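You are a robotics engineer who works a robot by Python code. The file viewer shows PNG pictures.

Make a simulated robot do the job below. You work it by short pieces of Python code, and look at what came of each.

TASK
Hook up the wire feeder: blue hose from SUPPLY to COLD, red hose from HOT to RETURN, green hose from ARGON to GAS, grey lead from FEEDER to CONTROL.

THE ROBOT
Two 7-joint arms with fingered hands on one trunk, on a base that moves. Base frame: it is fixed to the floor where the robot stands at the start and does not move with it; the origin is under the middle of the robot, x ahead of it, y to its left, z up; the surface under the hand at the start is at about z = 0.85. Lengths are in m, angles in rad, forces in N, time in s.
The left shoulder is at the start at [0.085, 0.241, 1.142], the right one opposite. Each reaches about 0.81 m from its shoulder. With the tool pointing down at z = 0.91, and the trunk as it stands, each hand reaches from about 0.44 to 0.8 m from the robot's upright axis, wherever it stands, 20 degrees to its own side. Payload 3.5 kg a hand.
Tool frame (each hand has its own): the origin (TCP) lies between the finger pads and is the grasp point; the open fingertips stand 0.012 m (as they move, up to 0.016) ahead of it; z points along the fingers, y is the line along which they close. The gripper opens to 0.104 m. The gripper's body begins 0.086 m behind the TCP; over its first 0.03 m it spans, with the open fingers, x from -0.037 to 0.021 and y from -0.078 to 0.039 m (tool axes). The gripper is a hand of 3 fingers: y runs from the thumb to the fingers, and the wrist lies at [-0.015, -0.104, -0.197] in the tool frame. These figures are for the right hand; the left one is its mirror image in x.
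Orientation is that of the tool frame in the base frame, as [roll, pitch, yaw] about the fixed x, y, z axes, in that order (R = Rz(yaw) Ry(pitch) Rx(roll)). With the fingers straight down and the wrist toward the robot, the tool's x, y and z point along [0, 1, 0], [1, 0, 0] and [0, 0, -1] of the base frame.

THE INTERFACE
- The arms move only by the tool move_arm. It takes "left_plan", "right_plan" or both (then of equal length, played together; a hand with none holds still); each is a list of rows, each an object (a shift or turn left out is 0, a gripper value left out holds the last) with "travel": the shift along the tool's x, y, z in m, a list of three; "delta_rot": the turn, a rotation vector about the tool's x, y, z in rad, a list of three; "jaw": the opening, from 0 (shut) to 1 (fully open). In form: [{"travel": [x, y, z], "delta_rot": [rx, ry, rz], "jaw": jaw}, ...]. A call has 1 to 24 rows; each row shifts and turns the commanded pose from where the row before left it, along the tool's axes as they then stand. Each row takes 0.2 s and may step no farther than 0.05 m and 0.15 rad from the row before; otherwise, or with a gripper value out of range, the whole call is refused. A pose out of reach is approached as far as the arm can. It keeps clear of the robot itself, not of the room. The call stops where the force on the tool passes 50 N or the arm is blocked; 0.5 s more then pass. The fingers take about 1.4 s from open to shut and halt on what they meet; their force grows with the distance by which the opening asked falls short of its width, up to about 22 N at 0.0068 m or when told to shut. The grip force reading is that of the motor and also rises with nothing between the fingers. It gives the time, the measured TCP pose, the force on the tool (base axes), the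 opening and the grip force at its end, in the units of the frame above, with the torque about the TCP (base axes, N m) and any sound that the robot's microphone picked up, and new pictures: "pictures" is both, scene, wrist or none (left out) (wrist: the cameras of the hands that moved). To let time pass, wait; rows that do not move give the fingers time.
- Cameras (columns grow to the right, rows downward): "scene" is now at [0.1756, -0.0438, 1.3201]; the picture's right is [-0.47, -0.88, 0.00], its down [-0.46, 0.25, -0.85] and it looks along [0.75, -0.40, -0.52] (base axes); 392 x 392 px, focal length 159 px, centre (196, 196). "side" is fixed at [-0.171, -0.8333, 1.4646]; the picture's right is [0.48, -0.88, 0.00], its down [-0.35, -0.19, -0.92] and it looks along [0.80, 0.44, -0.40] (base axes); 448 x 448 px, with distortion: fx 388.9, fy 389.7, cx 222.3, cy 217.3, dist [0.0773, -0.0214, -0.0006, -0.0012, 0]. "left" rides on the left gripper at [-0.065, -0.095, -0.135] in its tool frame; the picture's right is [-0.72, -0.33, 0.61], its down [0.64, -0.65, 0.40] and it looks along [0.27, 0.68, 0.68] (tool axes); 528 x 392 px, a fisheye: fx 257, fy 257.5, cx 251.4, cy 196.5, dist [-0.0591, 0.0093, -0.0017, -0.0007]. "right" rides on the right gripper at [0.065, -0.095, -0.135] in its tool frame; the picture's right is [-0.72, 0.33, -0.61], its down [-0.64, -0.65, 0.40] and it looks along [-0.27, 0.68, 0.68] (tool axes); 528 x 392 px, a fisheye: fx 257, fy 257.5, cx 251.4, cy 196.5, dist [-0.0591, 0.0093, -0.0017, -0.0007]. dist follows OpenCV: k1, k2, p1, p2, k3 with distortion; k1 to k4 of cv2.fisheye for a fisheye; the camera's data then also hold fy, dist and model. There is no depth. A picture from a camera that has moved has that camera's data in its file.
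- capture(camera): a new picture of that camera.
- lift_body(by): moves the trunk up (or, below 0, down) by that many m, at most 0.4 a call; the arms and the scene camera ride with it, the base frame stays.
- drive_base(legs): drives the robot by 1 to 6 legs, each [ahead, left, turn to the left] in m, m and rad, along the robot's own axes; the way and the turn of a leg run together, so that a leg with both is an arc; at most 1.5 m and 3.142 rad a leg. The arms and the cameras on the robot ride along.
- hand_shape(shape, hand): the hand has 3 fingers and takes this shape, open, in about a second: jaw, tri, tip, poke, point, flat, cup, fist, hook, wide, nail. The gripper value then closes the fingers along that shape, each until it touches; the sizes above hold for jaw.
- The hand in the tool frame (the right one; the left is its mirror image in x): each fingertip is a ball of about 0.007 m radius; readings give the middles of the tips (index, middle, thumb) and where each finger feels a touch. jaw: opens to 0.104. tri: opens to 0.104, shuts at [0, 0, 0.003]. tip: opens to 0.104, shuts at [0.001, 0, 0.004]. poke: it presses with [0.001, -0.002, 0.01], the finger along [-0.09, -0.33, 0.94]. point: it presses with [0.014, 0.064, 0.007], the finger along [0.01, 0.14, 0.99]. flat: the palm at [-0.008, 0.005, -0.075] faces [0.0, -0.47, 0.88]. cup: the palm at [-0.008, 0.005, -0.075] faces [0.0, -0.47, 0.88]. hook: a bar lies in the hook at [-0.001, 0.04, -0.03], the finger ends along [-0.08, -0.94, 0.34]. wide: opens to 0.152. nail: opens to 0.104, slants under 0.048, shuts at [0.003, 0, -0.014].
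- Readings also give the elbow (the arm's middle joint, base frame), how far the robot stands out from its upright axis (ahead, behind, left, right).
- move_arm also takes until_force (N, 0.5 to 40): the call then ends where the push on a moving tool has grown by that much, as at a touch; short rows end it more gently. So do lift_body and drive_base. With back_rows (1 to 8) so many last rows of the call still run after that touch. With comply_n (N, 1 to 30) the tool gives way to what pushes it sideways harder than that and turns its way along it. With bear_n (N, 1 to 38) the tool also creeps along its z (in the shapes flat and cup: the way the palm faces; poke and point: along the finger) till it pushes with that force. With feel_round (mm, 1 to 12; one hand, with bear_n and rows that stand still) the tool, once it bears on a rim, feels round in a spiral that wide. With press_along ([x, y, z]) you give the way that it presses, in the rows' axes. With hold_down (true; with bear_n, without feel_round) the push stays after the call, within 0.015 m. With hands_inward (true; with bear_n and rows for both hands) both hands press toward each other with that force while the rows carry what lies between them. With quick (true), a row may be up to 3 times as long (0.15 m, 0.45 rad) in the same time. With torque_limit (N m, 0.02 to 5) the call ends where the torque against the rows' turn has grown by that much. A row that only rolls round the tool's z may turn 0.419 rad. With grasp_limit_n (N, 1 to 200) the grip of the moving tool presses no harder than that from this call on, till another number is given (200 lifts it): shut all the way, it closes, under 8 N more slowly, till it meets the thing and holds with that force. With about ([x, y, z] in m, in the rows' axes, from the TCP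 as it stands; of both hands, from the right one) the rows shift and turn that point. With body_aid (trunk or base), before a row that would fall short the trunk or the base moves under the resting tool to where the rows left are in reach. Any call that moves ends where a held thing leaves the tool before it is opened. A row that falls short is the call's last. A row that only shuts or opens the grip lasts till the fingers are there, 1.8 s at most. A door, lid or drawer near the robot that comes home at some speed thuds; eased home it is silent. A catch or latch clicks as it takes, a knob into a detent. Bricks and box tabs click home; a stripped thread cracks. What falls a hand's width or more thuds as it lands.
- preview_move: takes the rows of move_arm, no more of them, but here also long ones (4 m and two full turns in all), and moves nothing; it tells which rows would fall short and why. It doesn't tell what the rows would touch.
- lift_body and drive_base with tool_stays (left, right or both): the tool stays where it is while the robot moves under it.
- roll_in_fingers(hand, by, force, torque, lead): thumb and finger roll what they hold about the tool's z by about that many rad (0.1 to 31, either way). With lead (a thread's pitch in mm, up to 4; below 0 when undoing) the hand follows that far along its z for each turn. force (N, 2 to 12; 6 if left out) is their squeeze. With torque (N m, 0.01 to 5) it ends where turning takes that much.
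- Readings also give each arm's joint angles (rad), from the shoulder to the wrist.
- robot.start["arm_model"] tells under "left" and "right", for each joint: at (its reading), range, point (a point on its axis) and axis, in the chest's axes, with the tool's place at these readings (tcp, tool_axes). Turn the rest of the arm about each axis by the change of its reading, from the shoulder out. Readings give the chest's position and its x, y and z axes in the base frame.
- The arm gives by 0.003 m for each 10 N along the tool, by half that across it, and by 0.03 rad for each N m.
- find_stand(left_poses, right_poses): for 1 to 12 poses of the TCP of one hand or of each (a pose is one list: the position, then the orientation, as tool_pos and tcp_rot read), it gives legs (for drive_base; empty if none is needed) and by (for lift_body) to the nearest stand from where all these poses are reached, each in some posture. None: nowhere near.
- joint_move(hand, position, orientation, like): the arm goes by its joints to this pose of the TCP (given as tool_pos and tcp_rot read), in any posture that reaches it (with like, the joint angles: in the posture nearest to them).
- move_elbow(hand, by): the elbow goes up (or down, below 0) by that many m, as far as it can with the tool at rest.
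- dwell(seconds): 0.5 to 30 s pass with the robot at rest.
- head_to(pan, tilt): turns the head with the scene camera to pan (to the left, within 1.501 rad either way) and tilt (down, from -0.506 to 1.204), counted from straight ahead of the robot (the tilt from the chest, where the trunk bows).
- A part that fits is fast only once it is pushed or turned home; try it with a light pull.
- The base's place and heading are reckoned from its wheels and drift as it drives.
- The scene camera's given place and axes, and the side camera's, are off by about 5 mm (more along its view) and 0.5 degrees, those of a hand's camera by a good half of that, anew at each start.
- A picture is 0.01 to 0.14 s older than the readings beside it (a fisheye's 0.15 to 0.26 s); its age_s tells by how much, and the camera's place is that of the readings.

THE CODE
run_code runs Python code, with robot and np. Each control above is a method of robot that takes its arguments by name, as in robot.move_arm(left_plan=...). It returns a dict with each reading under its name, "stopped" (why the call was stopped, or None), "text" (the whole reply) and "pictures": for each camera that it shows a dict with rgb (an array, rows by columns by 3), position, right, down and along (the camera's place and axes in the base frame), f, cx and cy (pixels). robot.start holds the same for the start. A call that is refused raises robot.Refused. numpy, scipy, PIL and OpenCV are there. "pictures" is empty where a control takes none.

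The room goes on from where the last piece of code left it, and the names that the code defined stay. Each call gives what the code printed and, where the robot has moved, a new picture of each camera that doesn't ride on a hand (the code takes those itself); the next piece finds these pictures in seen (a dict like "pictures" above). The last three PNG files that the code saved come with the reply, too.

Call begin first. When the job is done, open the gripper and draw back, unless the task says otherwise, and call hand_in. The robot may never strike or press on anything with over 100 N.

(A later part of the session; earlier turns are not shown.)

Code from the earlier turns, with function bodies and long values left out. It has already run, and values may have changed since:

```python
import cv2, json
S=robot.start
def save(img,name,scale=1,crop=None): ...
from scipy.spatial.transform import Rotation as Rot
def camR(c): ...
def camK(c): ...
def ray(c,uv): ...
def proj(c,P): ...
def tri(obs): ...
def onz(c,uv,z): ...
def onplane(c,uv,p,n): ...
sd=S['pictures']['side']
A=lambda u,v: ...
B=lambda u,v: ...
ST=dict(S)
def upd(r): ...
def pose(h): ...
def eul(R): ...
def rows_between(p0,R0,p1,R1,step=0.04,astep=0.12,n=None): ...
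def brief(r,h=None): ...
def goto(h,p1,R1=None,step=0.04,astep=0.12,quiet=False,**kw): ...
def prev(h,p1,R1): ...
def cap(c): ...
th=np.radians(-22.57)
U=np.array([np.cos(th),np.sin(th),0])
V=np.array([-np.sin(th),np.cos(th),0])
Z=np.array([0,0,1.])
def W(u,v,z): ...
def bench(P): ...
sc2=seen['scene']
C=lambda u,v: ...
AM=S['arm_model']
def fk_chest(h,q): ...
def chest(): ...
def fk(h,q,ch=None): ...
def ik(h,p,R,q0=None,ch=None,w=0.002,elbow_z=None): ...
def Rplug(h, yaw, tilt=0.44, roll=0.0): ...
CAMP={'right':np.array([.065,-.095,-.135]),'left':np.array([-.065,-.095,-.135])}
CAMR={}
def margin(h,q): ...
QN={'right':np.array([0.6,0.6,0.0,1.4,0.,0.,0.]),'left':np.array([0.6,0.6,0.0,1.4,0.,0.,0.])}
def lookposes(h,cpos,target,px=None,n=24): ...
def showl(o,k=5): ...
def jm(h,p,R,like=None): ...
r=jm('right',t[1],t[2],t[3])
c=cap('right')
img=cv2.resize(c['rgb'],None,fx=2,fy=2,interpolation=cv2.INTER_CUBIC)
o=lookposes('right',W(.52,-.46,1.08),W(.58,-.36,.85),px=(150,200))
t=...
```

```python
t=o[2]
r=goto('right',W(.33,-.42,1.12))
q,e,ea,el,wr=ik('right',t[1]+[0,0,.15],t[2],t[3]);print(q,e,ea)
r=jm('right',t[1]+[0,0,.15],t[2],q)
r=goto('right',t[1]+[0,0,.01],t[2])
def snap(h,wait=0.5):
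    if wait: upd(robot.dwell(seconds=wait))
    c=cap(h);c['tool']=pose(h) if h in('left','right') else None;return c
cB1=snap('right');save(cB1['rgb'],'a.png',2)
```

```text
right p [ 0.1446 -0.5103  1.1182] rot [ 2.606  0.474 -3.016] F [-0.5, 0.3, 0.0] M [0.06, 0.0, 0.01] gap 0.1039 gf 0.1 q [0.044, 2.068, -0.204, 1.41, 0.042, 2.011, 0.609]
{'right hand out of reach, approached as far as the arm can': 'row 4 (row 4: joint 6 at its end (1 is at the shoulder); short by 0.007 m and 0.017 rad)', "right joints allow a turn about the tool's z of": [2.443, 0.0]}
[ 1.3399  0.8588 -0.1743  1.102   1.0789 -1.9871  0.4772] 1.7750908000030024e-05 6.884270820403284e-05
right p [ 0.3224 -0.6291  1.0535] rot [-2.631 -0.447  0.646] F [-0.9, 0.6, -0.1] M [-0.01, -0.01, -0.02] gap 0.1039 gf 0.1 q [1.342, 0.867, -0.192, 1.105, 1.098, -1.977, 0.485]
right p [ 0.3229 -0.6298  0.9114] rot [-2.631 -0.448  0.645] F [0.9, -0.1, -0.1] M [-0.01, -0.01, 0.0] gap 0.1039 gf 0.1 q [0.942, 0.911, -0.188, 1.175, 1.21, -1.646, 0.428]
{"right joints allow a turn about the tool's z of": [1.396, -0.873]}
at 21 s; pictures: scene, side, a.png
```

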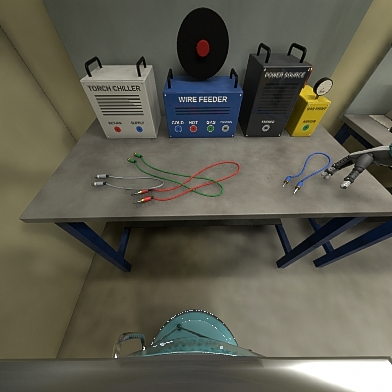

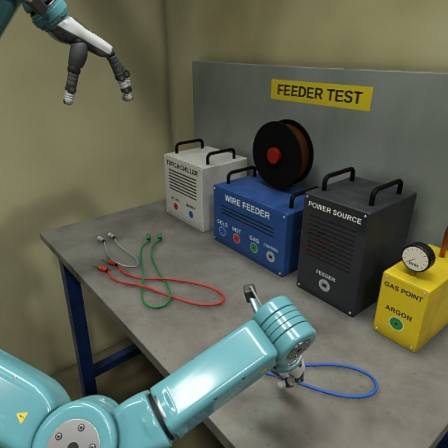

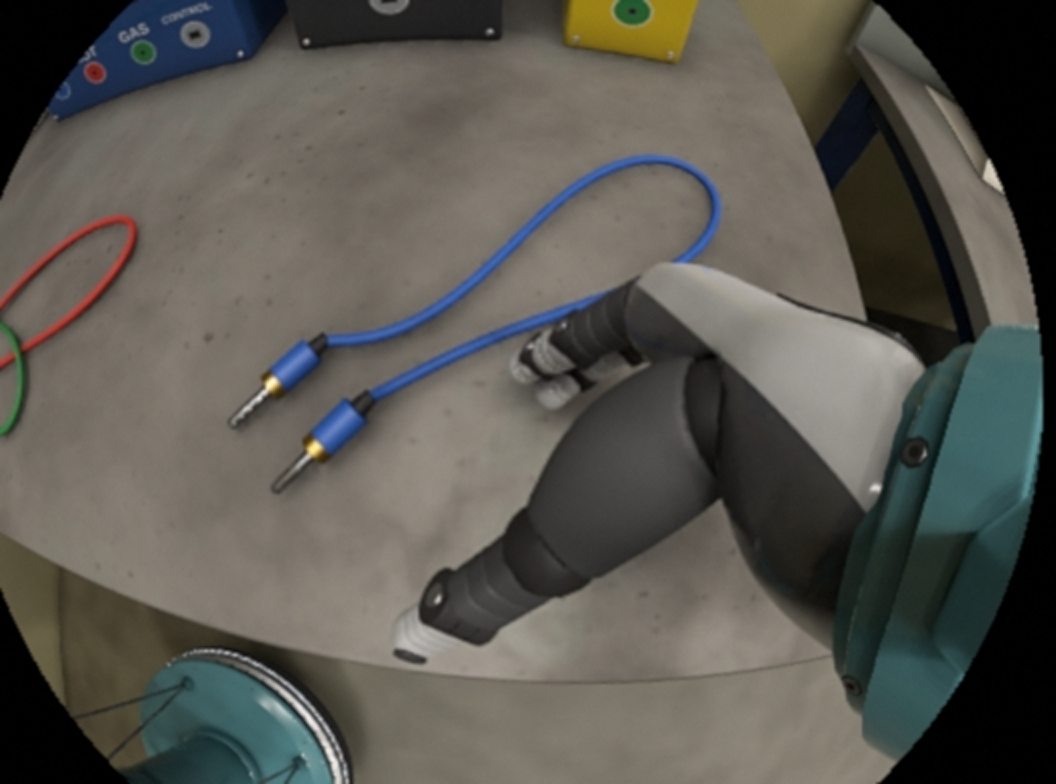

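```python
def ortho(c,u0,u1,v0,v1,z,res=0.0005,grid=0.02,interp=cv2.INTER_CUBIC):
    # top-down: image up = +u, image left = +v
    us=np.arange(u1,u0,-res);vs=np.arange(v1,v0,-res)
    uu,vv=np.meshgrid(us,vs,indexing='ij')
    P=uu[...,None]*U+vv[...,None]*V+z*Z
    m=proj(c,P.reshape(-1,3)).reshape(uu.shape+(2,)).astype(np.float32)
    im=cv2.remap(c['rgb'],m[...,0],m[...,1],interp)
    if grid:
        im=im.copy()
        for u in np.arange(np.ceil(u0/grid)*grid,u1,grid):
            y=int(round((u1-u)/res));cv2.line(im,(0,y),(8,y),(255,255,0),1);cv2.putText(im,'%.2f'%u,(10,y+4),0,.38,(255,255,0),1)
            for v in np.arange(np.ceil(v0/grid)*grid,v1,grid):
                x=int(round((v1-v)/res));cv2.circle(im,(x,y),1,(255,255,0),-1)
        for v in np.arange(np.ceil(v0/grid)*grid,v1,grid):
            x=int(round((v1-v)/res));cv2.line(im,(x,0),(x,8),(255,255,0),1);cv2.putText(im,'%.2f'%v,(x-16,20),0,.38,(255,255,0),1)
    return im
def front(c,v0,v1,z0,z1,u,res=0.00025,grid=0.01):
    zs=np.arange(z1,z0,-res);vs=np.arange(v1,v0,-res)
    zz,vv=np.meshgrid(zs,vs,indexing='ij')
    P=u*U+vv[...,None]*V+zz[...,None]*Z
    m=proj(c,P.reshape(-1,3)).reshape(zz.shape+(2,)).astype(np.float32)
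    im=cv2.remap(c['rgb'],m[...,0],m[...,1],cv2.INTER_CUBIC)
    if grid:
        for z in np.arange(np.ceil(z0/grid)*grid,z1,grid):
            y=int(round((z1-z)/res));cv2.line(im,(0,y),(8,y),(255,255,0),1);cv2.putText(im,'%.2f'%z,(10,y+4),0,.38,(255,255,0),1)
        for v in np.arange(np.ceil(v0/grid)*grid,v1,grid):
            x=int(round((v1-v)/res));cv2.line(im,(x,0),(x,8),(255,255,0),1);cv2.putText(im,'%.2f'%v,(x-16,20),0,.38,(255,255,0),1)
    return im
def snap(h,wait=0.5,n=3):
    if wait: upd(robot.dwell(seconds=wait))
    cs=[cap(h) for i in range(n)]
    c=cs[-1];c['rgb']=np.mean([x['rgb'].astype(np.float32) for x in cs],0).round().astype(np.uint8)
    c['tool']=pose(h) if h in('left','right') else None;c['name']=h;c['odo']=list(ST['robot x, y, heading']);return c
cB1=snap('right')
p,R=pose('right')
r=goto('right',p+W(0,.12,0.0),R)
cB2=snap('right')
r=goto('right',p+W(0.03,.22,0.0),R)
cB3=snap('right')
save(np.hstack([ortho(c,.52,.66,-.43,-.29,.853,res=0.0003) for c in(cB1,cB2)]),'a.png')
save(cB2['rgb'],'b.png',2);save(cB3['rgb'],'c.png',2)
```

```text
right p [ 0.3691 -0.5183  0.9121] rot [-2.63  -0.446  0.643] F [-0.1, 0.2, 0.7] M [-0.04, 0.01, 0.01] gap 0.1039 gf 0.0 q [0.84, 0.81, -0.225, 1.571, 1.147, -1.655, 0.805]
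{"right joints allow a turn about the tool's z of": [1.745, -1.571]}
right p [ 0.436  -0.4406  0.9123] rot [-2.63  -0.444  0.645] F [-0.7, -0.7, 0.2] M [-0.03, 0.01, -0.03] gap 0.1039 gf 0.0 q [0.958, 0.614, -0.38, 1.585, 1.002, -1.663, 0.981]
{"right joints allow a turn about the tool's z of": [1.571, -1.745]}
at 24 s; pictures: scene, side, a.png, b.png, c.png
```

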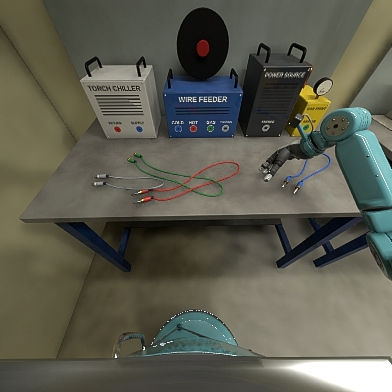

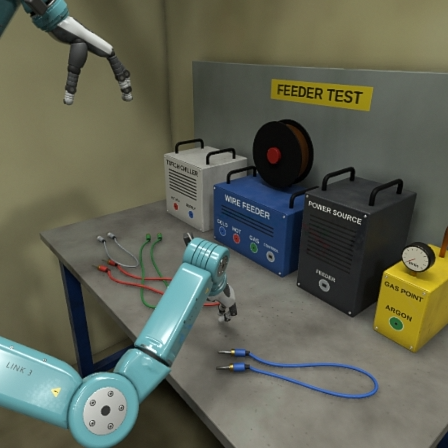

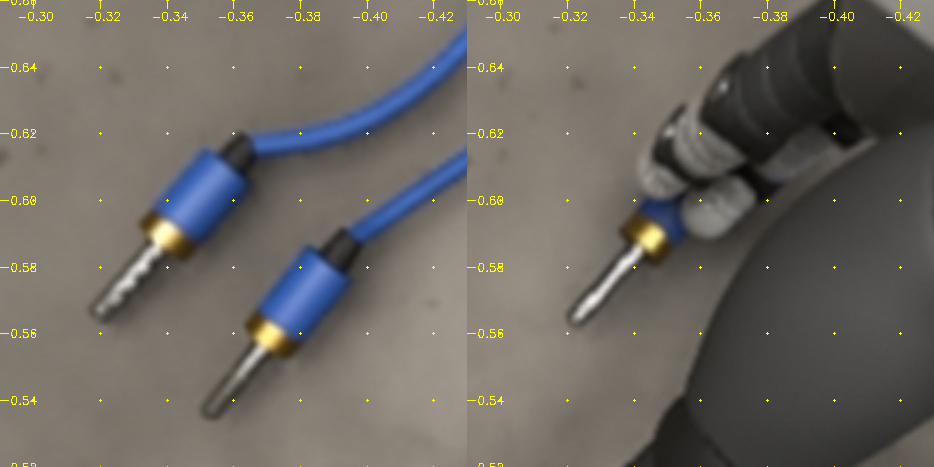

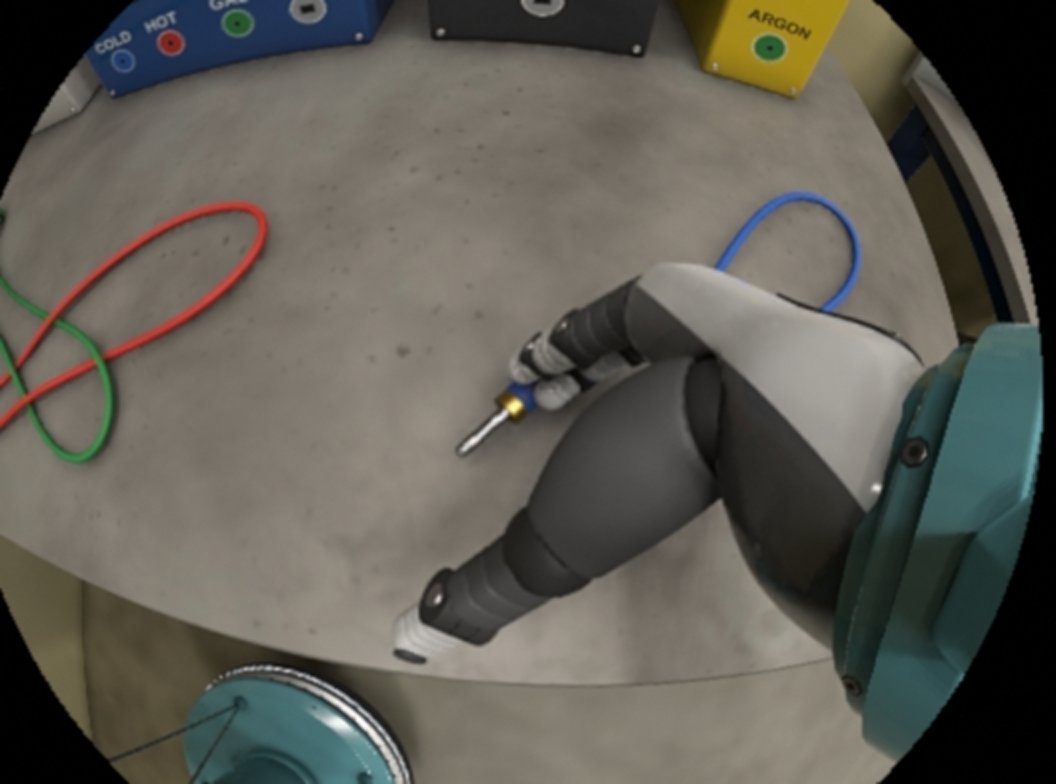

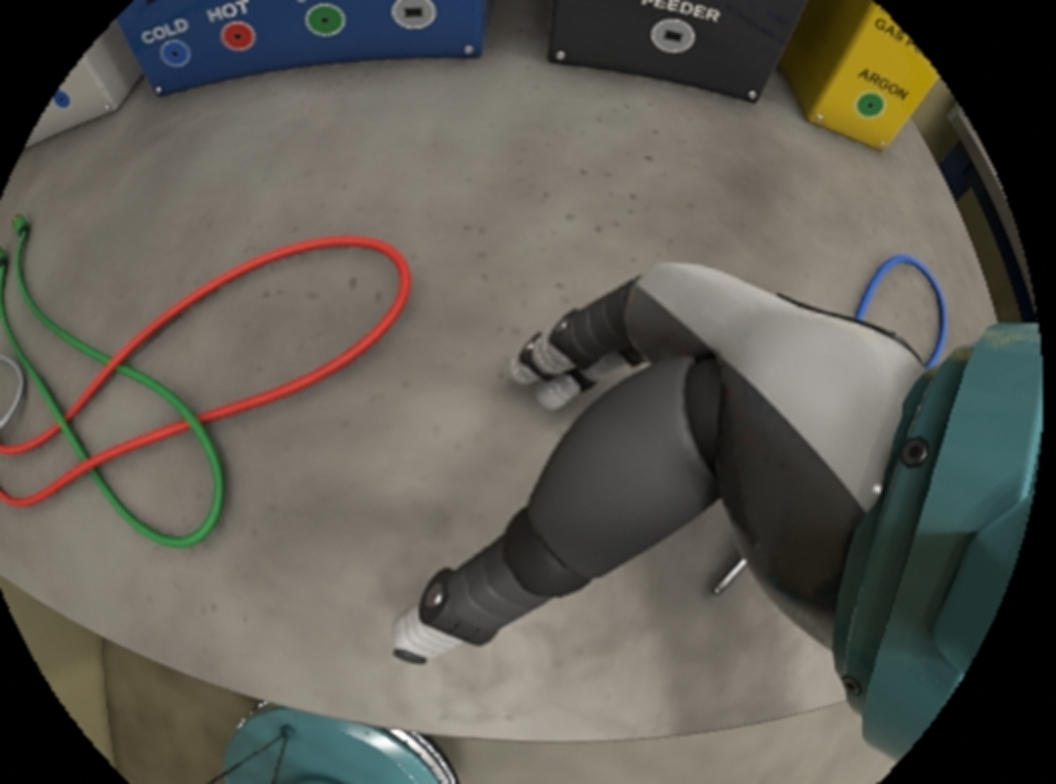

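```python
_brief=brief
def brief(r,h=None):
    for hh in ([h] if h else ['left','right']):
        print(hh,'uvz',bench(ST[hh+'_tool_pos']),'F',bench(ST[hh+'_contact_force']).round(1),'M',bench(ST[hh+'_moment']).round(2),'gap',ST[hh+'_finger_gap'],'gf',ST[hh+'_grip_force'],'q',np.round(ST[hh+'_joint angles'],2),'el',bench(ST[hh+'_elbow']).round(3))
    if r is not None:
        if r.get('stopped'): print('STOPPED',r['stopped'])
        extra={k:v for k,v in r.items() if k not in S and k!='pictures' and 'allow a turn' not in k}
        if extra: print(extra)
def odo():
    x,y,a=ST['robot x, y, heading'];b=bench([x,y,0]);return np.array([b[0],b[1],a-th])
p,R=pose('right')
r=goto('right',W(.48,-.36,1.02),R)
r=upd(robot.drive_base(legs=[[0.2,0.0,0]]));brief(r);print(odo())
o=lookposes('left',W(.58,.30,1.12),W(.65,.2,.85),px=(360,200));showl(o,8)
```

```text
right uvz [ 0.477  -0.3594  1.0205] F [0.  0.7 0.5] M [ 0.02 -0.02  0.01] gap 0.1039 gf 0.0 q [ 0.95  1.12 -0.24  1.77  1.49 -1.74  0.98] el [ 0.195 -0.509  1.062]
left uvz [ 0.6643 -0.0609  1.3641] F [0.1 1.1 0.2] M [0.01 0.01 0.02] gap 0.1038 gf 0.1 q [ 2.69 -0.31 -1.38  0.42 -1.54  1.86 -2.37] el [0.439 0.118 1.368]
right uvz [ 0.6742 -0.3586  1.0206] F [0.4 0.4 0.6] M [-0.02 -0.01  0.06] gap 0.1039 gf 0.1 q [ 0.95  1.12 -0.24  1.77  1.49 -1.74  0.98] el [ 0.394 -0.511  1.065]
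[ 0.196   0.0003 -0.0021]
1.96 tcp [0.6538 0.3097 0.959 ] q [ 0.75  1.05 -0.22  2.01  1.37 -1.59  0.39] el [0.3859 0.4975 1.0276] wr [0.6058 0.389  1.1626]
1.97 tcp [0.6362 0.3151 0.9524] q [ 0.64  1.15 -0.17  2.07  1.39 -1.54  0.65] el [0.3603 0.5116 1.0397] wr [0.5871 0.3954 1.1554]
1.98 tcp [0.669  0.3    0.9665] q [ 0.85  0.97 -0.27  1.96  1.36 -1.63  0.14] el [0.4095 0.4837 1.0219] wr [0.6216 0.3781 1.1708]
1.99 tcp [0.6174 0.3157 0.9473] q [ 0.49  1.26 -0.1   2.14  1.43 -1.46  0.94] el [0.3346 0.5248 1.0605] wr [0.567  0.3967 1.1497]
2.01 tcp [0.6806 0.2865 0.9745] q [ 0.93  0.91 -0.32  1.93  1.36 -1.66 -0.09] el [0.43   0.4709 1.0204] wr [0.6337 0.3632 1.1794]
2.05 tcp [0.688  0.2703 0.9824] q [ 1.    0.85 -0.36  1.92  1.37 -1.69 -0.3 ] el [0.447  0.4594 1.0215] wr [0.641  0.3455 1.1879]
2.07 tcp [0.5986 0.3116 0.944 ] q [ 0.29  1.3   0.06  2.22  1.44 -1.45  1.22] el [0.3153 0.53   1.0685] wr [0.5467 0.3929 1.1459]
2.1 tcp [0.6906 0.2524 0.9897] q [ 1.05  0.81 -0.4   1.93  1.39 -1.7  -0.5 ] el [0.4603 0.45   1.0238] wr [0.6432 0.3261 1.1956]
at 28 s; pictures: scene, side
```

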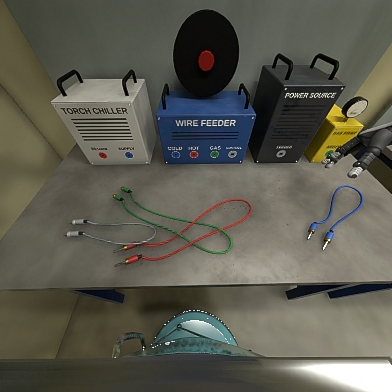

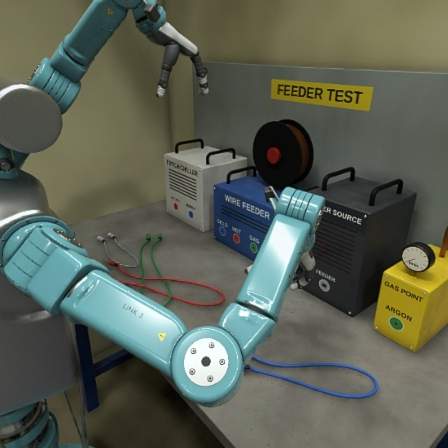

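```python
def jpath(h,q1,n=9):
    q0=np.array(ST[h+'_joint angles'])
    for s in np.linspace(0,1,n):
        p,R,Ts=fk(h,q0+(q1-q0)*s);print('%.2f'%s,'tcp',bench(p).round(2),'cam',bench(p+R@CAMP[h]).round(2),'wr',bench(Ts[5][0]).round(2),'el',bench(Ts[3][0]).round(2))
t=o[1]
pL=t[1]+W(0,0,.12)
q,e,ea,el,wr=ik('left',pL,t[2],t[3]);print(q,e,ea)
jpath('left',q)
```

```text
[ 1.1334  1.0612 -0.2571  1.9631  1.5309 -1.886   0.7459] 1.7619317730015077e-05 5.163926896621953e-05
0.00 tcp [ 0.66 -0.06  1.36] cam [ 0.57 -0.13  1.5 ] wr [ 0.56 -0.05  1.56] el [0.44 0.12 1.37]
0.12 tcp [ 0.67 -0.16  1.39] cam [ 0.61 -0.09  1.55] wr [0.62 0.01 1.53] el [0.49 0.17 1.35]
0.25 tcp [ 0.67 -0.16  1.51] cam [0.69 0.   1.57] wr [0.67 0.07 1.49] el [0.53 0.22 1.31]
0.38 tcp [ 0.74 -0.03  1.6 ] cam [0.78 0.13 1.52] wr [0.71 0.14 1.45] el [0.55 0.28 1.26]
0.50 tcp [0.85 0.13 1.57] cam [0.82 0.21 1.41] wr [0.72 0.21 1.4 ] el [0.56 0.33 1.21]
0.62 tcp [0.92 0.24 1.44] cam [0.79 0.24 1.31] wr [0.71 0.28 1.36] el [0.55 0.38 1.16]
0.75 tcp [0.9  0.29 1.28] cam [0.72 0.26 1.26] wr [0.68 0.34 1.32] el [0.51 0.43 1.11]
0.88 tcp [0.79 0.3  1.15] cam [0.65 0.28 1.25] wr [0.64 0.38 1.29] el [0.47 0.47 1.08]
1.00 tcp [0.64 0.32 1.07] cam [0.58 0.3  1.24] wr [0.59 0.4  1.28] el [0.42 0.5  1.08]
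at 28 s; pictures: none, as the robot has not moved
```

```python
r=jm('left',pL,t[2],q)
r=goto('left',t[1],t[2])
cL1=snap('left');save(cL1['rgb'],'a.png',2)
r=goto('left',t[1]+W(0,.12,-.02),t[2])
cL2=snap('left');save(cL2['rgb'],'b.png',2)
save(ortho(cL1,.46,.82,-.1,.42,.855,res=0.0005,grid=0.04),'c.png')
```

```text
left uvz [0.6354 0.3153 1.0718] F [ 0.1  0.4 -0.1] M [ 0.   -0.01 -0.01] gap 0.1039 gf 0.1 q [ 1.21  1.18 -0.42  1.97  1.61 -1.75  0.75] el [0.401 0.512 1.103]
left uvz [0.6374 0.3137 0.9533] F [-0.   0.1 -0.9] M [-0.01 -0.02 -0.02] gap 0.1039 gf 0.1 q [ 0.79  1.31 -0.44  2.07  1.48 -1.35  0.68] el [0.352 0.527 1.087]
left uvz [0.6337 0.4359 0.9323] F [ 0.1  0.1 -0.5] M [ 0.   -0.01  0.01] gap 0.1039 gf 0.1 q [ 0.57  1.58 -0.42  1.76  1.8  -1.11  0.19] el [0.309 0.542 1.142]
at 36 s; pictures: scene, side, a.png, b.png, c.png
```

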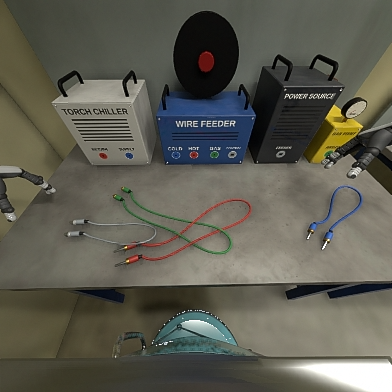

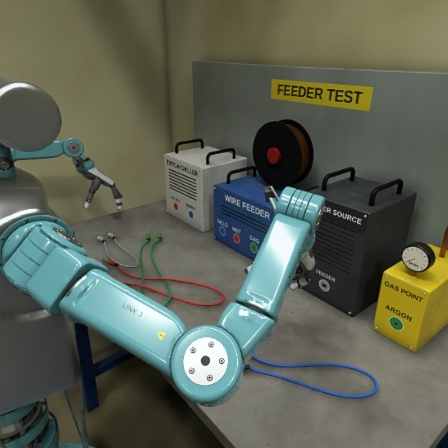

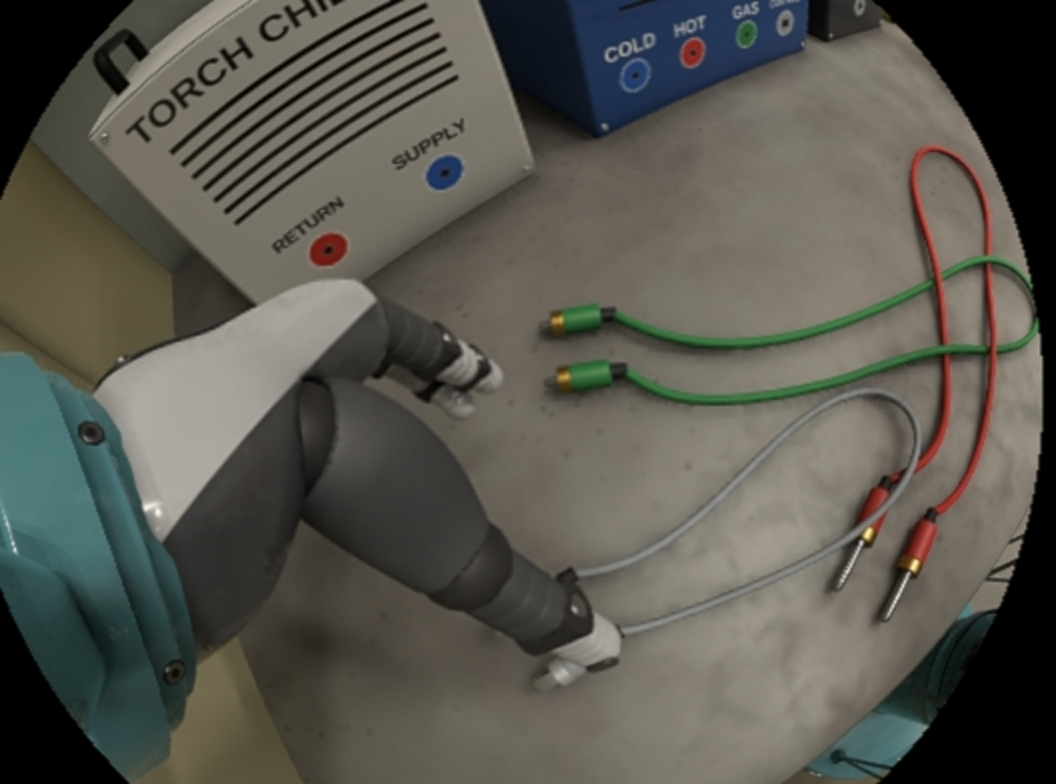

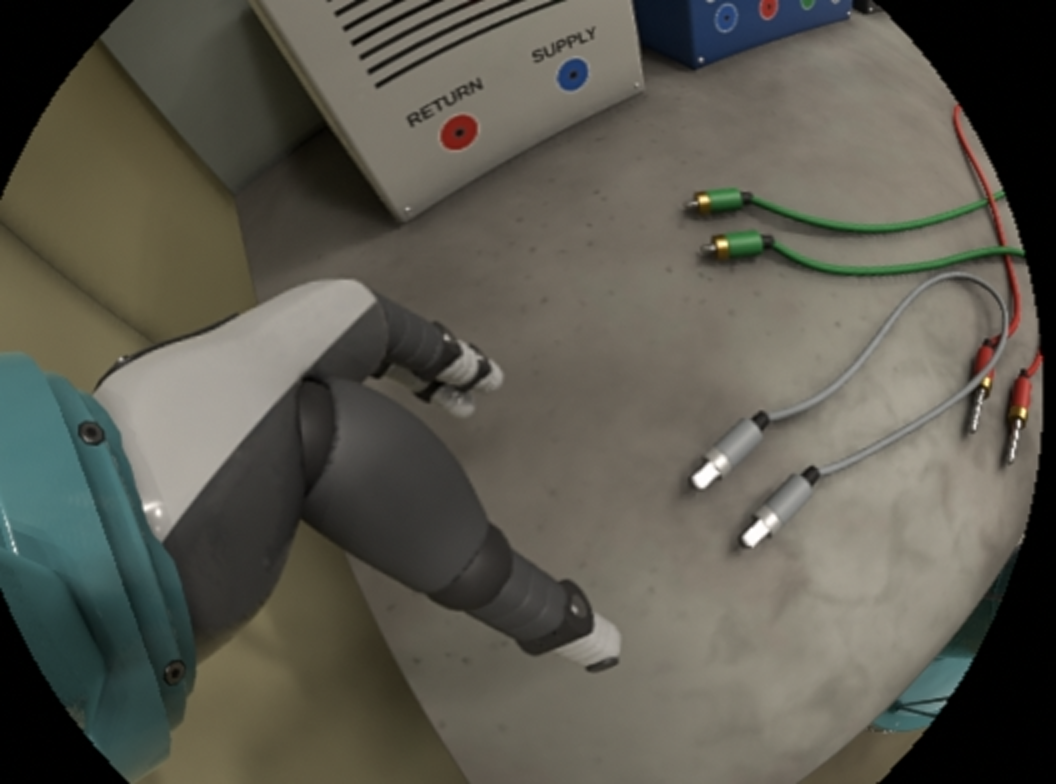

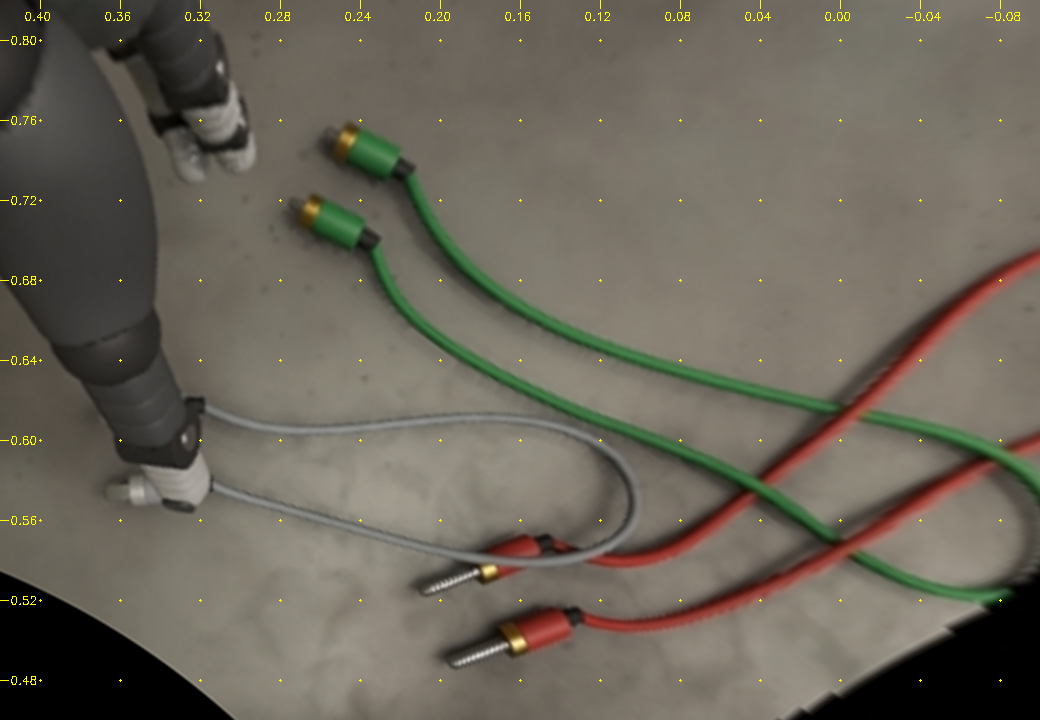

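```python
for c in [cB1,cB2,cB3,cL1,cL2]:
    p,R=c['tool'];print(c['name'],R.T@(c['position']-p),Rot.from_matrix(CAMR[c['name']].T@R.T@camR(c)).as_rotvec())
for i in range(3):
    r=upd(robot.dwell(seconds=.5));c=cap('left');print(ST['left_tool_pos'],ST['left_tcp_rot'],c['position'],c['along'],ST['left_joint angles'])
a=cap('left')['rgb'].astype(float);b=cap('left')['rgb'].astype(float);print((a-b).std())
def zoom(c,P,fov=0.06,size=400,up=None):
    # virtual pinhole view at point P, fov = width in m at that point
    o=np.array(c['position']);d=np.array(P)-o;D=np.linalg.norm(d);d/=D
    up=Z if up is None else up
    rr=np.cross(d,up);rr/=np.linalg.norm(rr);dn=np.cross(d,rr)
    s=(np.arange(size)-size/2+.5)*fov/size
    Q=np.array(P)+s[None,:,None]*rr+s[:,None,None]*dn
    m=proj(c,Q.reshape(-1,3)).reshape(size,size,2).astype(np.float32)
    return cv2.remap(c['rgb'],m[...,0],m[...,1],cv2.INTER_CUBIC)
save(ortho(cL2,.54,.66,.28,.42,.859,res=0.00018,grid=0.02),'a.png')
save(np.hstack([zoom(cL2,W(.904,.372,.892),.08,500),zoom(cB3,W(.904,-.338,.894),.08,500)]),'b.png')
```

```text
right [ 0.0647 -0.0934 -0.1367] [-0.0012 -0.0027  0.0019]
right [ 0.0638 -0.0955 -0.1344] [0.0014 0.0039 0.0024]
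right [ 0.0618 -0.095  -0.1352] [0.0017 0.0011 0.0049]
left [-0.0654 -0.094  -0.1341] [-0.0038  0.0024  0.0035]
left [-0.0641 -0.0946 -0.1342] [-0.0054  0.0027  0.0013]
[0.7523, 0.1588, 0.9318] [-2.871, 0.305, 1.179] [0.6954 0.1663 1.0984] [ 0.4422 -0.1765 -0.8794] [0.569, 1.576, -0.422, 1.766, 1.796, -1.114, 0.197]
[0.7523, 0.1588, 0.9317] [-2.871, 0.305, 1.179] [0.6955 0.1663 1.0983] [ 0.4421 -0.1765 -0.8795] [0.569, 1.576, -0.422, 1.766, 1.796, -1.114, 0.197]
[0.7523, 0.1588, 0.9317] [-2.871, 0.305, 1.179] [0.6955 0.1664 1.0983] [ 0.4421 -0.1765 -0.8795] [0.569, 1.576, -0.422, 1.766, 1.796, -1.114, 0.197]
2.3327539755000846
at 38 s; pictures: scene, side, a.png, b.png
```

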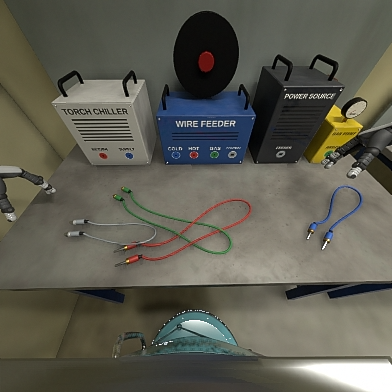

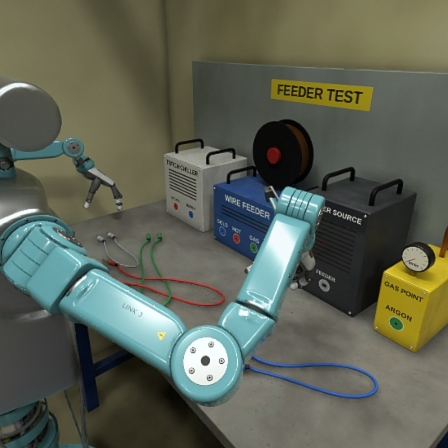

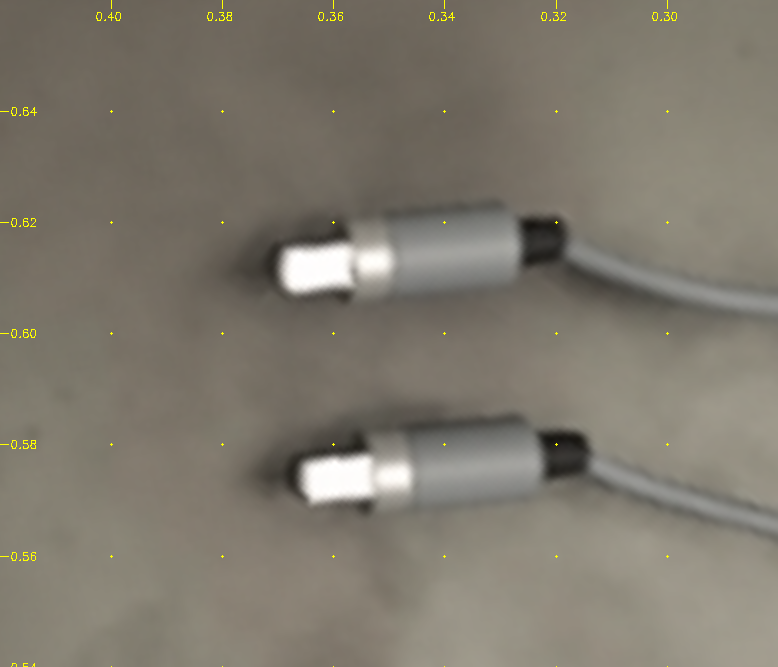

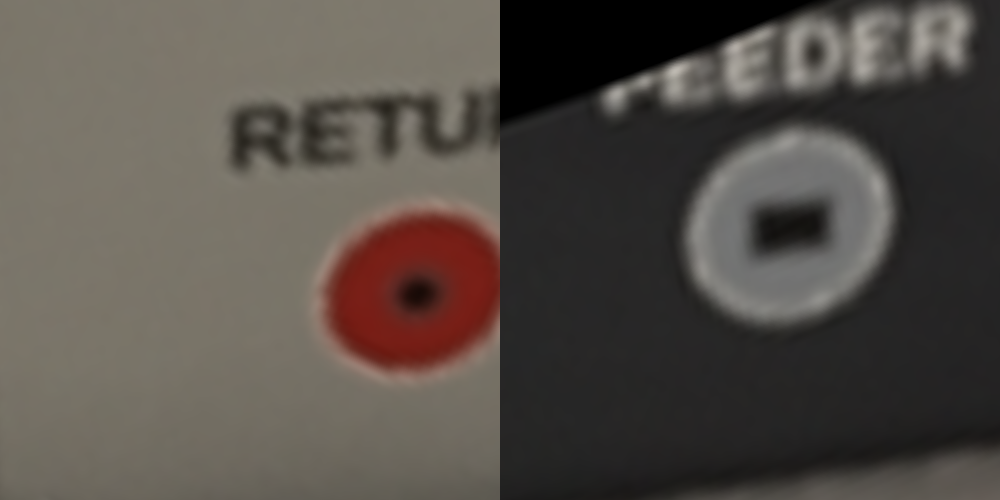

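```python
def blob(c,P,n,rad=0.025,res=0.0004):
    pass
cs=snap('scene',0);cR=snap('right',0)
print({a:b for a,b in cs.items() if a not in('rgb','tool')})
ims=[front(c,-.6,.45,.85,.94,.904,res=0.0008,grid=0.05) for c in (sc2,cs,cL1,cL2,cB3,cR,sd)]
save(np.vstack(ims),'a.png')
```

```text
{'position': array([ 0.3373, -0.1414,  1.2917]), 'right': array([-0.3839, -0.9234,  0.    ]), 'down': array([-0.7238,  0.3009, -0.6209]), 'along': array([ 0.5733, -0.2384, -0.7839]), 'f': 158.9, 'cx': 196.0, 'cy': 196.0, 'age_s': 0.024, 'name': 'scene', 'odo': [0.1816, -0.0751, -0.396]}
at 38 s; pictures: a.png
```

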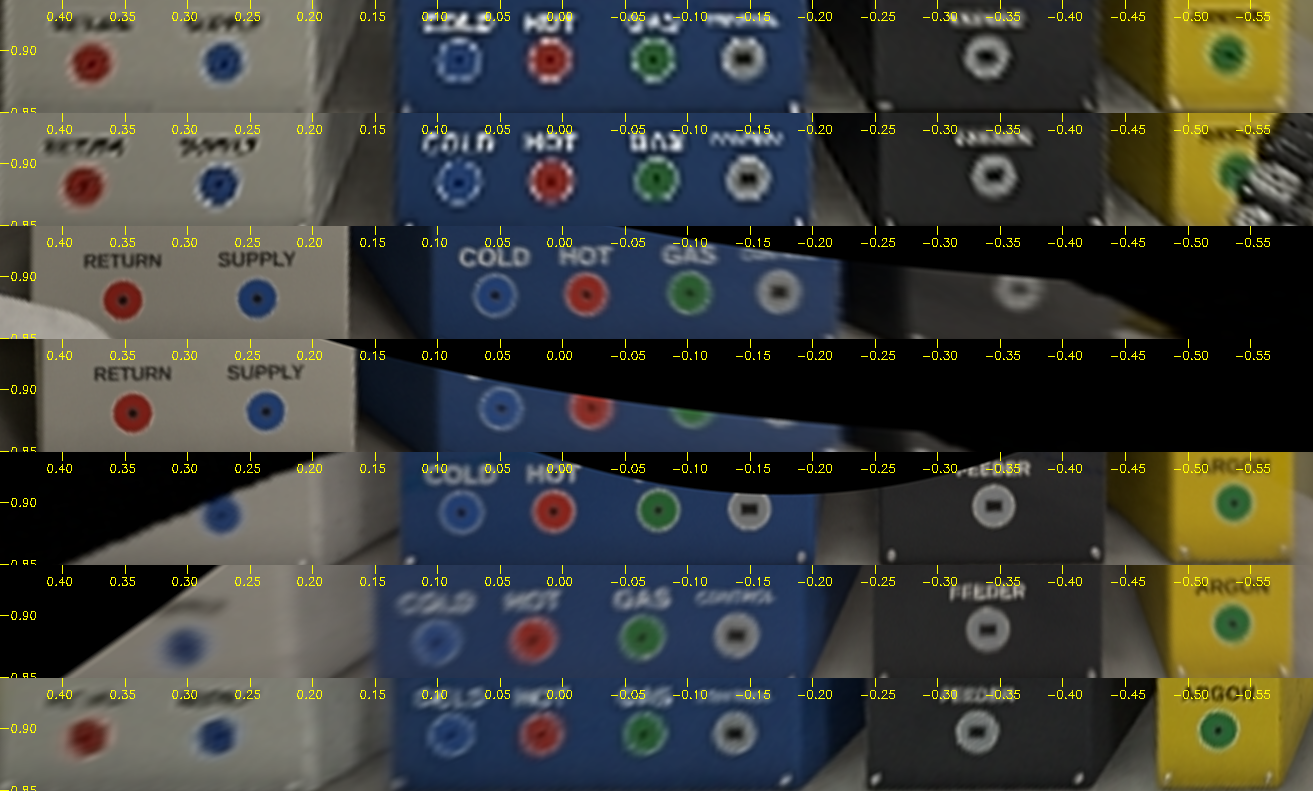

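```python
def tipsW(h):
    p,R=pose(h);return p+np.array(ST[h+'_fingertips'])@R.T
def zoomm(c,P,marks,fov=0.06,size=400,up=None,col=(255,255,0),lines=None):
    im=zoom(c,P,fov,size,up).copy()
    o=np.array(c['position']);d=np.array(P)-o;D=np.linalg.norm(d);d/=D
    up=Z if up is None else up
    rr=np.cross(d,up);rr/=np.linalg.norm(rr);dn=np.cross(d,rr)
    def pp(Q):
        q=np.array(Q)-o;q=q*D/(q@d);return (int(round((q@rr)*size/fov+size/2-.5)),int(round((q@dn)*size/fov+size/2-.5)))
    for Q in marks: cv2.drawMarker(im,pp(Q),col,cv2.MARKER_CROSS,9,1)
    for L in (lines or []):
        for a,b in zip(L[:-1],L[1:]): cv2.line(im,pp(a),pp(b),col,1,cv2.LINE_AA)
    return im
cd=snap('side',0);cl=snap('left',0)
row=[]
for h,cc in (('left',cl),('right',cR)):
    T=tipsW(h);row.append(np.hstack([zoomm(c,T.mean(0),T,.2,400) for c in (cs,cd,cc)]))
save(np.vstack(row),'a.png')
print(fk('left',ST['left_joint angles'])[0],pose('left')[0])
```

```text
[0.752  0.1599 0.9326] [0.7523 0.1588 0.9317]
at 38 s; pictures: a.png
```

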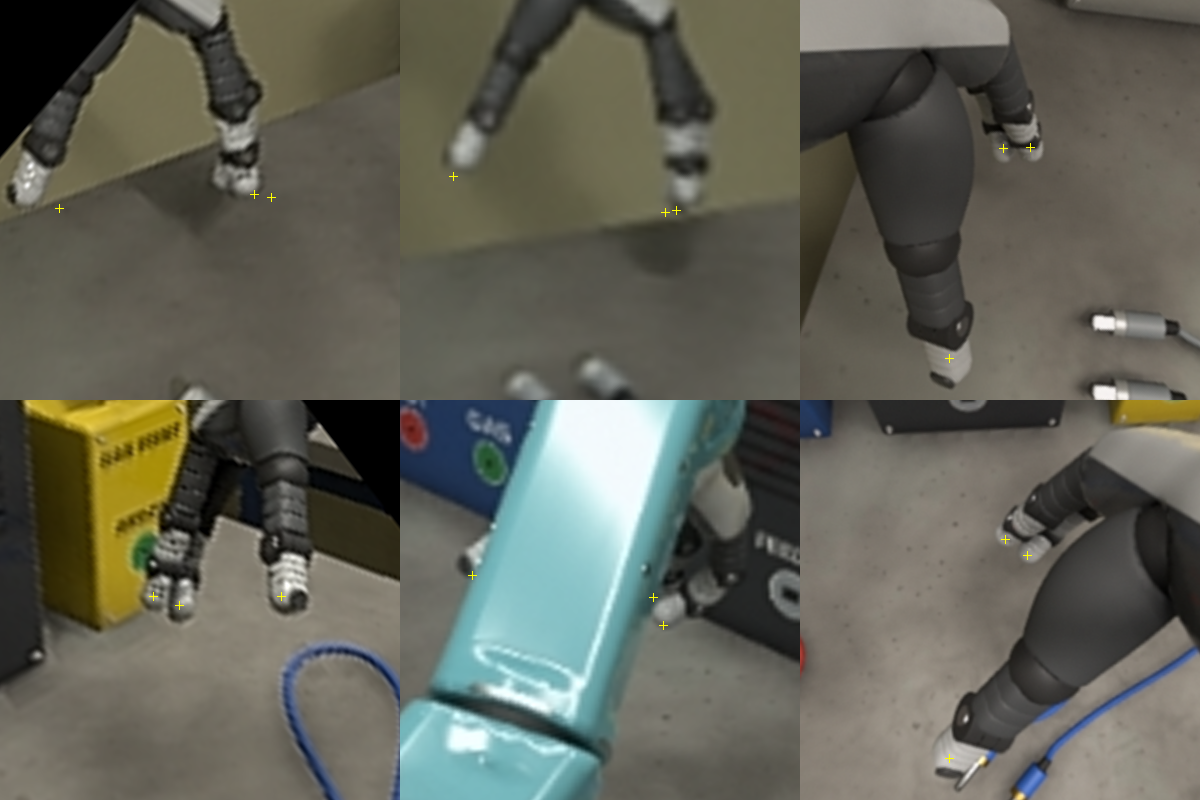

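```python
import copy,pickle
_snap=snap
def snap(h,wait=0.5,n=3):
    c=_snap(h,wait,n)
    c['ST']={k:copy.deepcopy(v) for k,v in ST.items() if k not in('arm_model','text')}
    return c
CAL={'left':[snap('left')],'right':[snap('right',0)]}
d=np.radians
plansL=[(.70,.36,.97,60,15,0),(.74,.34,.96,20,20,0),(.78,.28,.95,0,25,0),(.76,.15,.96,0,35,0),(.72,.03,.97,10,30,15),(.70,.10,1.02,45,20,-20),(.62,.15,1.0,90,15,-25),(.58,.25,.97,110,15,-20),(.68,.30,1.05,70,0,-35),(.74,.40,1.0,0,40,-20)]
for u,v,z,yw,tl,rl in plansL:
    q,e,ea,el,wr=ik('left',W(u,v,z),Rplug('left',d(yw),d(tl),d(rl)));print(q.round(2),round(e,3),round(ea,3),bench(el).round(2),bench(wr).round(2))
```

```text
[ 0.89  1.27 -0.51  2.08  1.17 -1.26  0.06] 0.0 0.0 [0.36 0.52 1.08] [0.59 0.38 1.16]
[ 0.99  1.11 -0.55  1.75  1.56 -1.25 -0.91] 0.0 0.0 [0.4  0.5  1.06] [0.65 0.42 1.15]
[ 1.12  0.89 -0.64  1.55  1.6  -1.33 -1.29] 0.0 0.0 [0.46 0.46 1.04] [0.71 0.38 1.14]
[ 1.14  0.8  -0.81  1.92  1.27 -1.11 -0.89] 0.0 0.0 [0.47 0.44 1.03] [0.66 0.25 1.13]
[ 1.45  0.37 -1.14  1.88  0.97 -1.51 -0.28] 0.0 0.0 [0.56 0.32 1.07] [0.63 0.07 1.17]
[ 1.13  0.67 -0.8   2.36  0.62 -1.45  0.42] 0.0 0.0 [0.49 0.41 1.02] [0.55 0.18 1.16]
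[ 2.07  0.43 -1.88  2.49  0.79 -1.99  1.96] 0.023 0.05 [0.55 0.34 1.22] [0.47 0.09 1.13]
[-1.01  2.55  1.08  2.49  0.99 -1.99  2.16] 0.042 0.093 [0.53 0.39 1.23] [0.49 0.13 1.12]
[ 1.05  1.74 -0.9   2.41  0.65 -0.41  1.05] 0.0 0.0 [0.27 0.54 1.18] [0.5  0.38 1.15]
[ 0.61  1.05  0.03  1.48  2.03 -1.31 -1.71] 0.0 0.0 [0.37 0.5  1.02] [0.62 0.55 1.12]
at 38 s; pictures: scene, side
```

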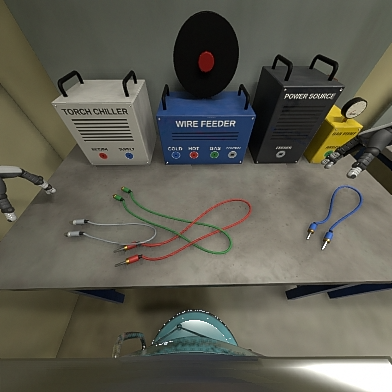

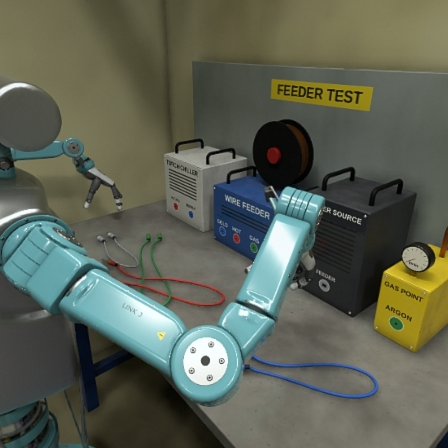

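```python
plansL=[(.70,.36,.97,60,15,0),(.74,.34,.96,20,20,0),(.78,.28,.95,0,25,0),(.76,.15,.96,0,35,0),(.72,.03,.97,10,30,15),(.70,.10,1.02,45,20,-20),(.72,.2,.98,80,15,-10),(.68,.30,1.05,70,0,-35),(.74,.40,1.0,0,40,-20)]
for i,(u,v,z,yw,tl,rl) in enumerate(plansL):
    r=goto('left',W(u,v,z),Rplug('left',d(yw),d(tl),d(rl)))
    if r['stopped']: break
    CAL['left'].append(snap('left'))
    if i in (2,5):
        r=upd(robot.move_elbow(hand='left',by=0.1));brief(r,'left');CAL['left'].append(snap('left'))
        r=upd(robot.move_elbow(hand='left',by=-0.1))
def sheet(cs,cols=4,sc=0.7):
    ims=[cv2.resize(c['rgb'],None,fx=sc,fy=sc,interpolation=cv2.INTER_AREA) for c in cs]
    while len(ims)%cols: ims.append(ims[0]*0)
    return np.vstack([np.hstack(ims[i:i+cols]) for i in range(0,len(ims),cols)])
save(sheet(CAL['left']),'a.png')
```

```text
left uvz [0.7028 0.3607 0.9707] F [-0.4  0.1  0. ] M [-0.03 -0.02  0.  ] gap 0.1039 gf 0.1 q [ 0.85  1.24 -0.44  2.07  1.16 -1.29  0.04] el [0.367 0.522 1.077]
left uvz [0.7385 0.3415 0.9598] F [ 0.1 -0.8 -0.2] M [-0.02  0.05 -0.04] gap 0.1039 gf 0.1 q [ 0.95  1.09 -0.48  1.75  1.53 -1.29 -0.91] el [0.403 0.498 1.051]
left uvz [0.7786 0.279  0.9487] F [-0.4 -0.5  0.1] M [-0.01  0.02 -0.03] gap 0.1039 gf 0.1 q [ 1.08  0.85 -0.56  1.55  1.56 -1.38 -1.28] el [0.459 0.455 1.033]
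left uvz [0.7783 0.2793 0.9492] F [0.3 0.3 0.2] M [-0.01  0.02 -0.04] gap 0.1039 gf 0.1 q [ 1.68  1.07 -1.49  1.56  2.01 -0.96 -1.37] el [0.45  0.489 1.13 ]
left uvz [0.7595 0.1494 0.9623] F [ 0.5 -0.2  0.1] M [0.02 0.04 0.01] gap 0.1039 gf 0.0 q [ 1.08  0.74 -0.7   1.92  1.24 -1.19 -0.91] el [0.478 0.429 1.012]
left uvz [0.7218 0.0281 0.9675] F [-0.3  0.5 -0.1] M [-0.02 -0.01  0.  ] gap 0.1039 gf 0.0 q [ 1.34  0.29 -1.    1.88  0.87 -1.62 -0.36] el [0.556 0.303 1.039]
left uvz [0.7002 0.102  1.0215] F [-0.   0.1 -0.3] M [-0.01  0.01  0.01] gap 0.1039 gf 0.1 q [ 1.01  0.55 -0.64  2.36  0.59 -1.55  0.28] el [0.492 0.384 0.98 ]
left uvz [0.6992 0.1021 1.0216] F [ 0.1 -0.1  0.1] M [-0.   -0.02  0.02] gap 0.1039 gf 0.1 q [ 1.41  0.81 -1.1   2.36  0.68 -1.29  0.62] el [0.497 0.443 1.08 ]
left uvz [0.7175 0.1997 0.9796] F [1.  0.1 0.7] M [-0.03  0.01  0.  ] gap 0.1039 gf 0.0 q [ 1.    0.57 -0.64  2.26  0.38 -1.89  0.57] el [0.485 0.384 0.978]
left uvz [0.6838 0.2988 1.051 ] F [ 0.7 -0.6 -0.4] M [-0.04 -0.02 -0.05] gap 0.1039 gf 0.0 q [ 0.24  0.92  0.36  2.4   1.04 -1.09  0.24] el [0.316 0.484 0.971]
left uvz [0.7388 0.4015 1.0001] F [ 0.5  0.1 -0.1] M [ 0.   -0.01 -0.04] gap 0.1039 gf 0.1 q [ 0.61  0.97  0.13  1.48  1.93 -1.41 -1.68] el [0.375 0.487 1.004]
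at 65 s; pictures: scene, side, a.png
```

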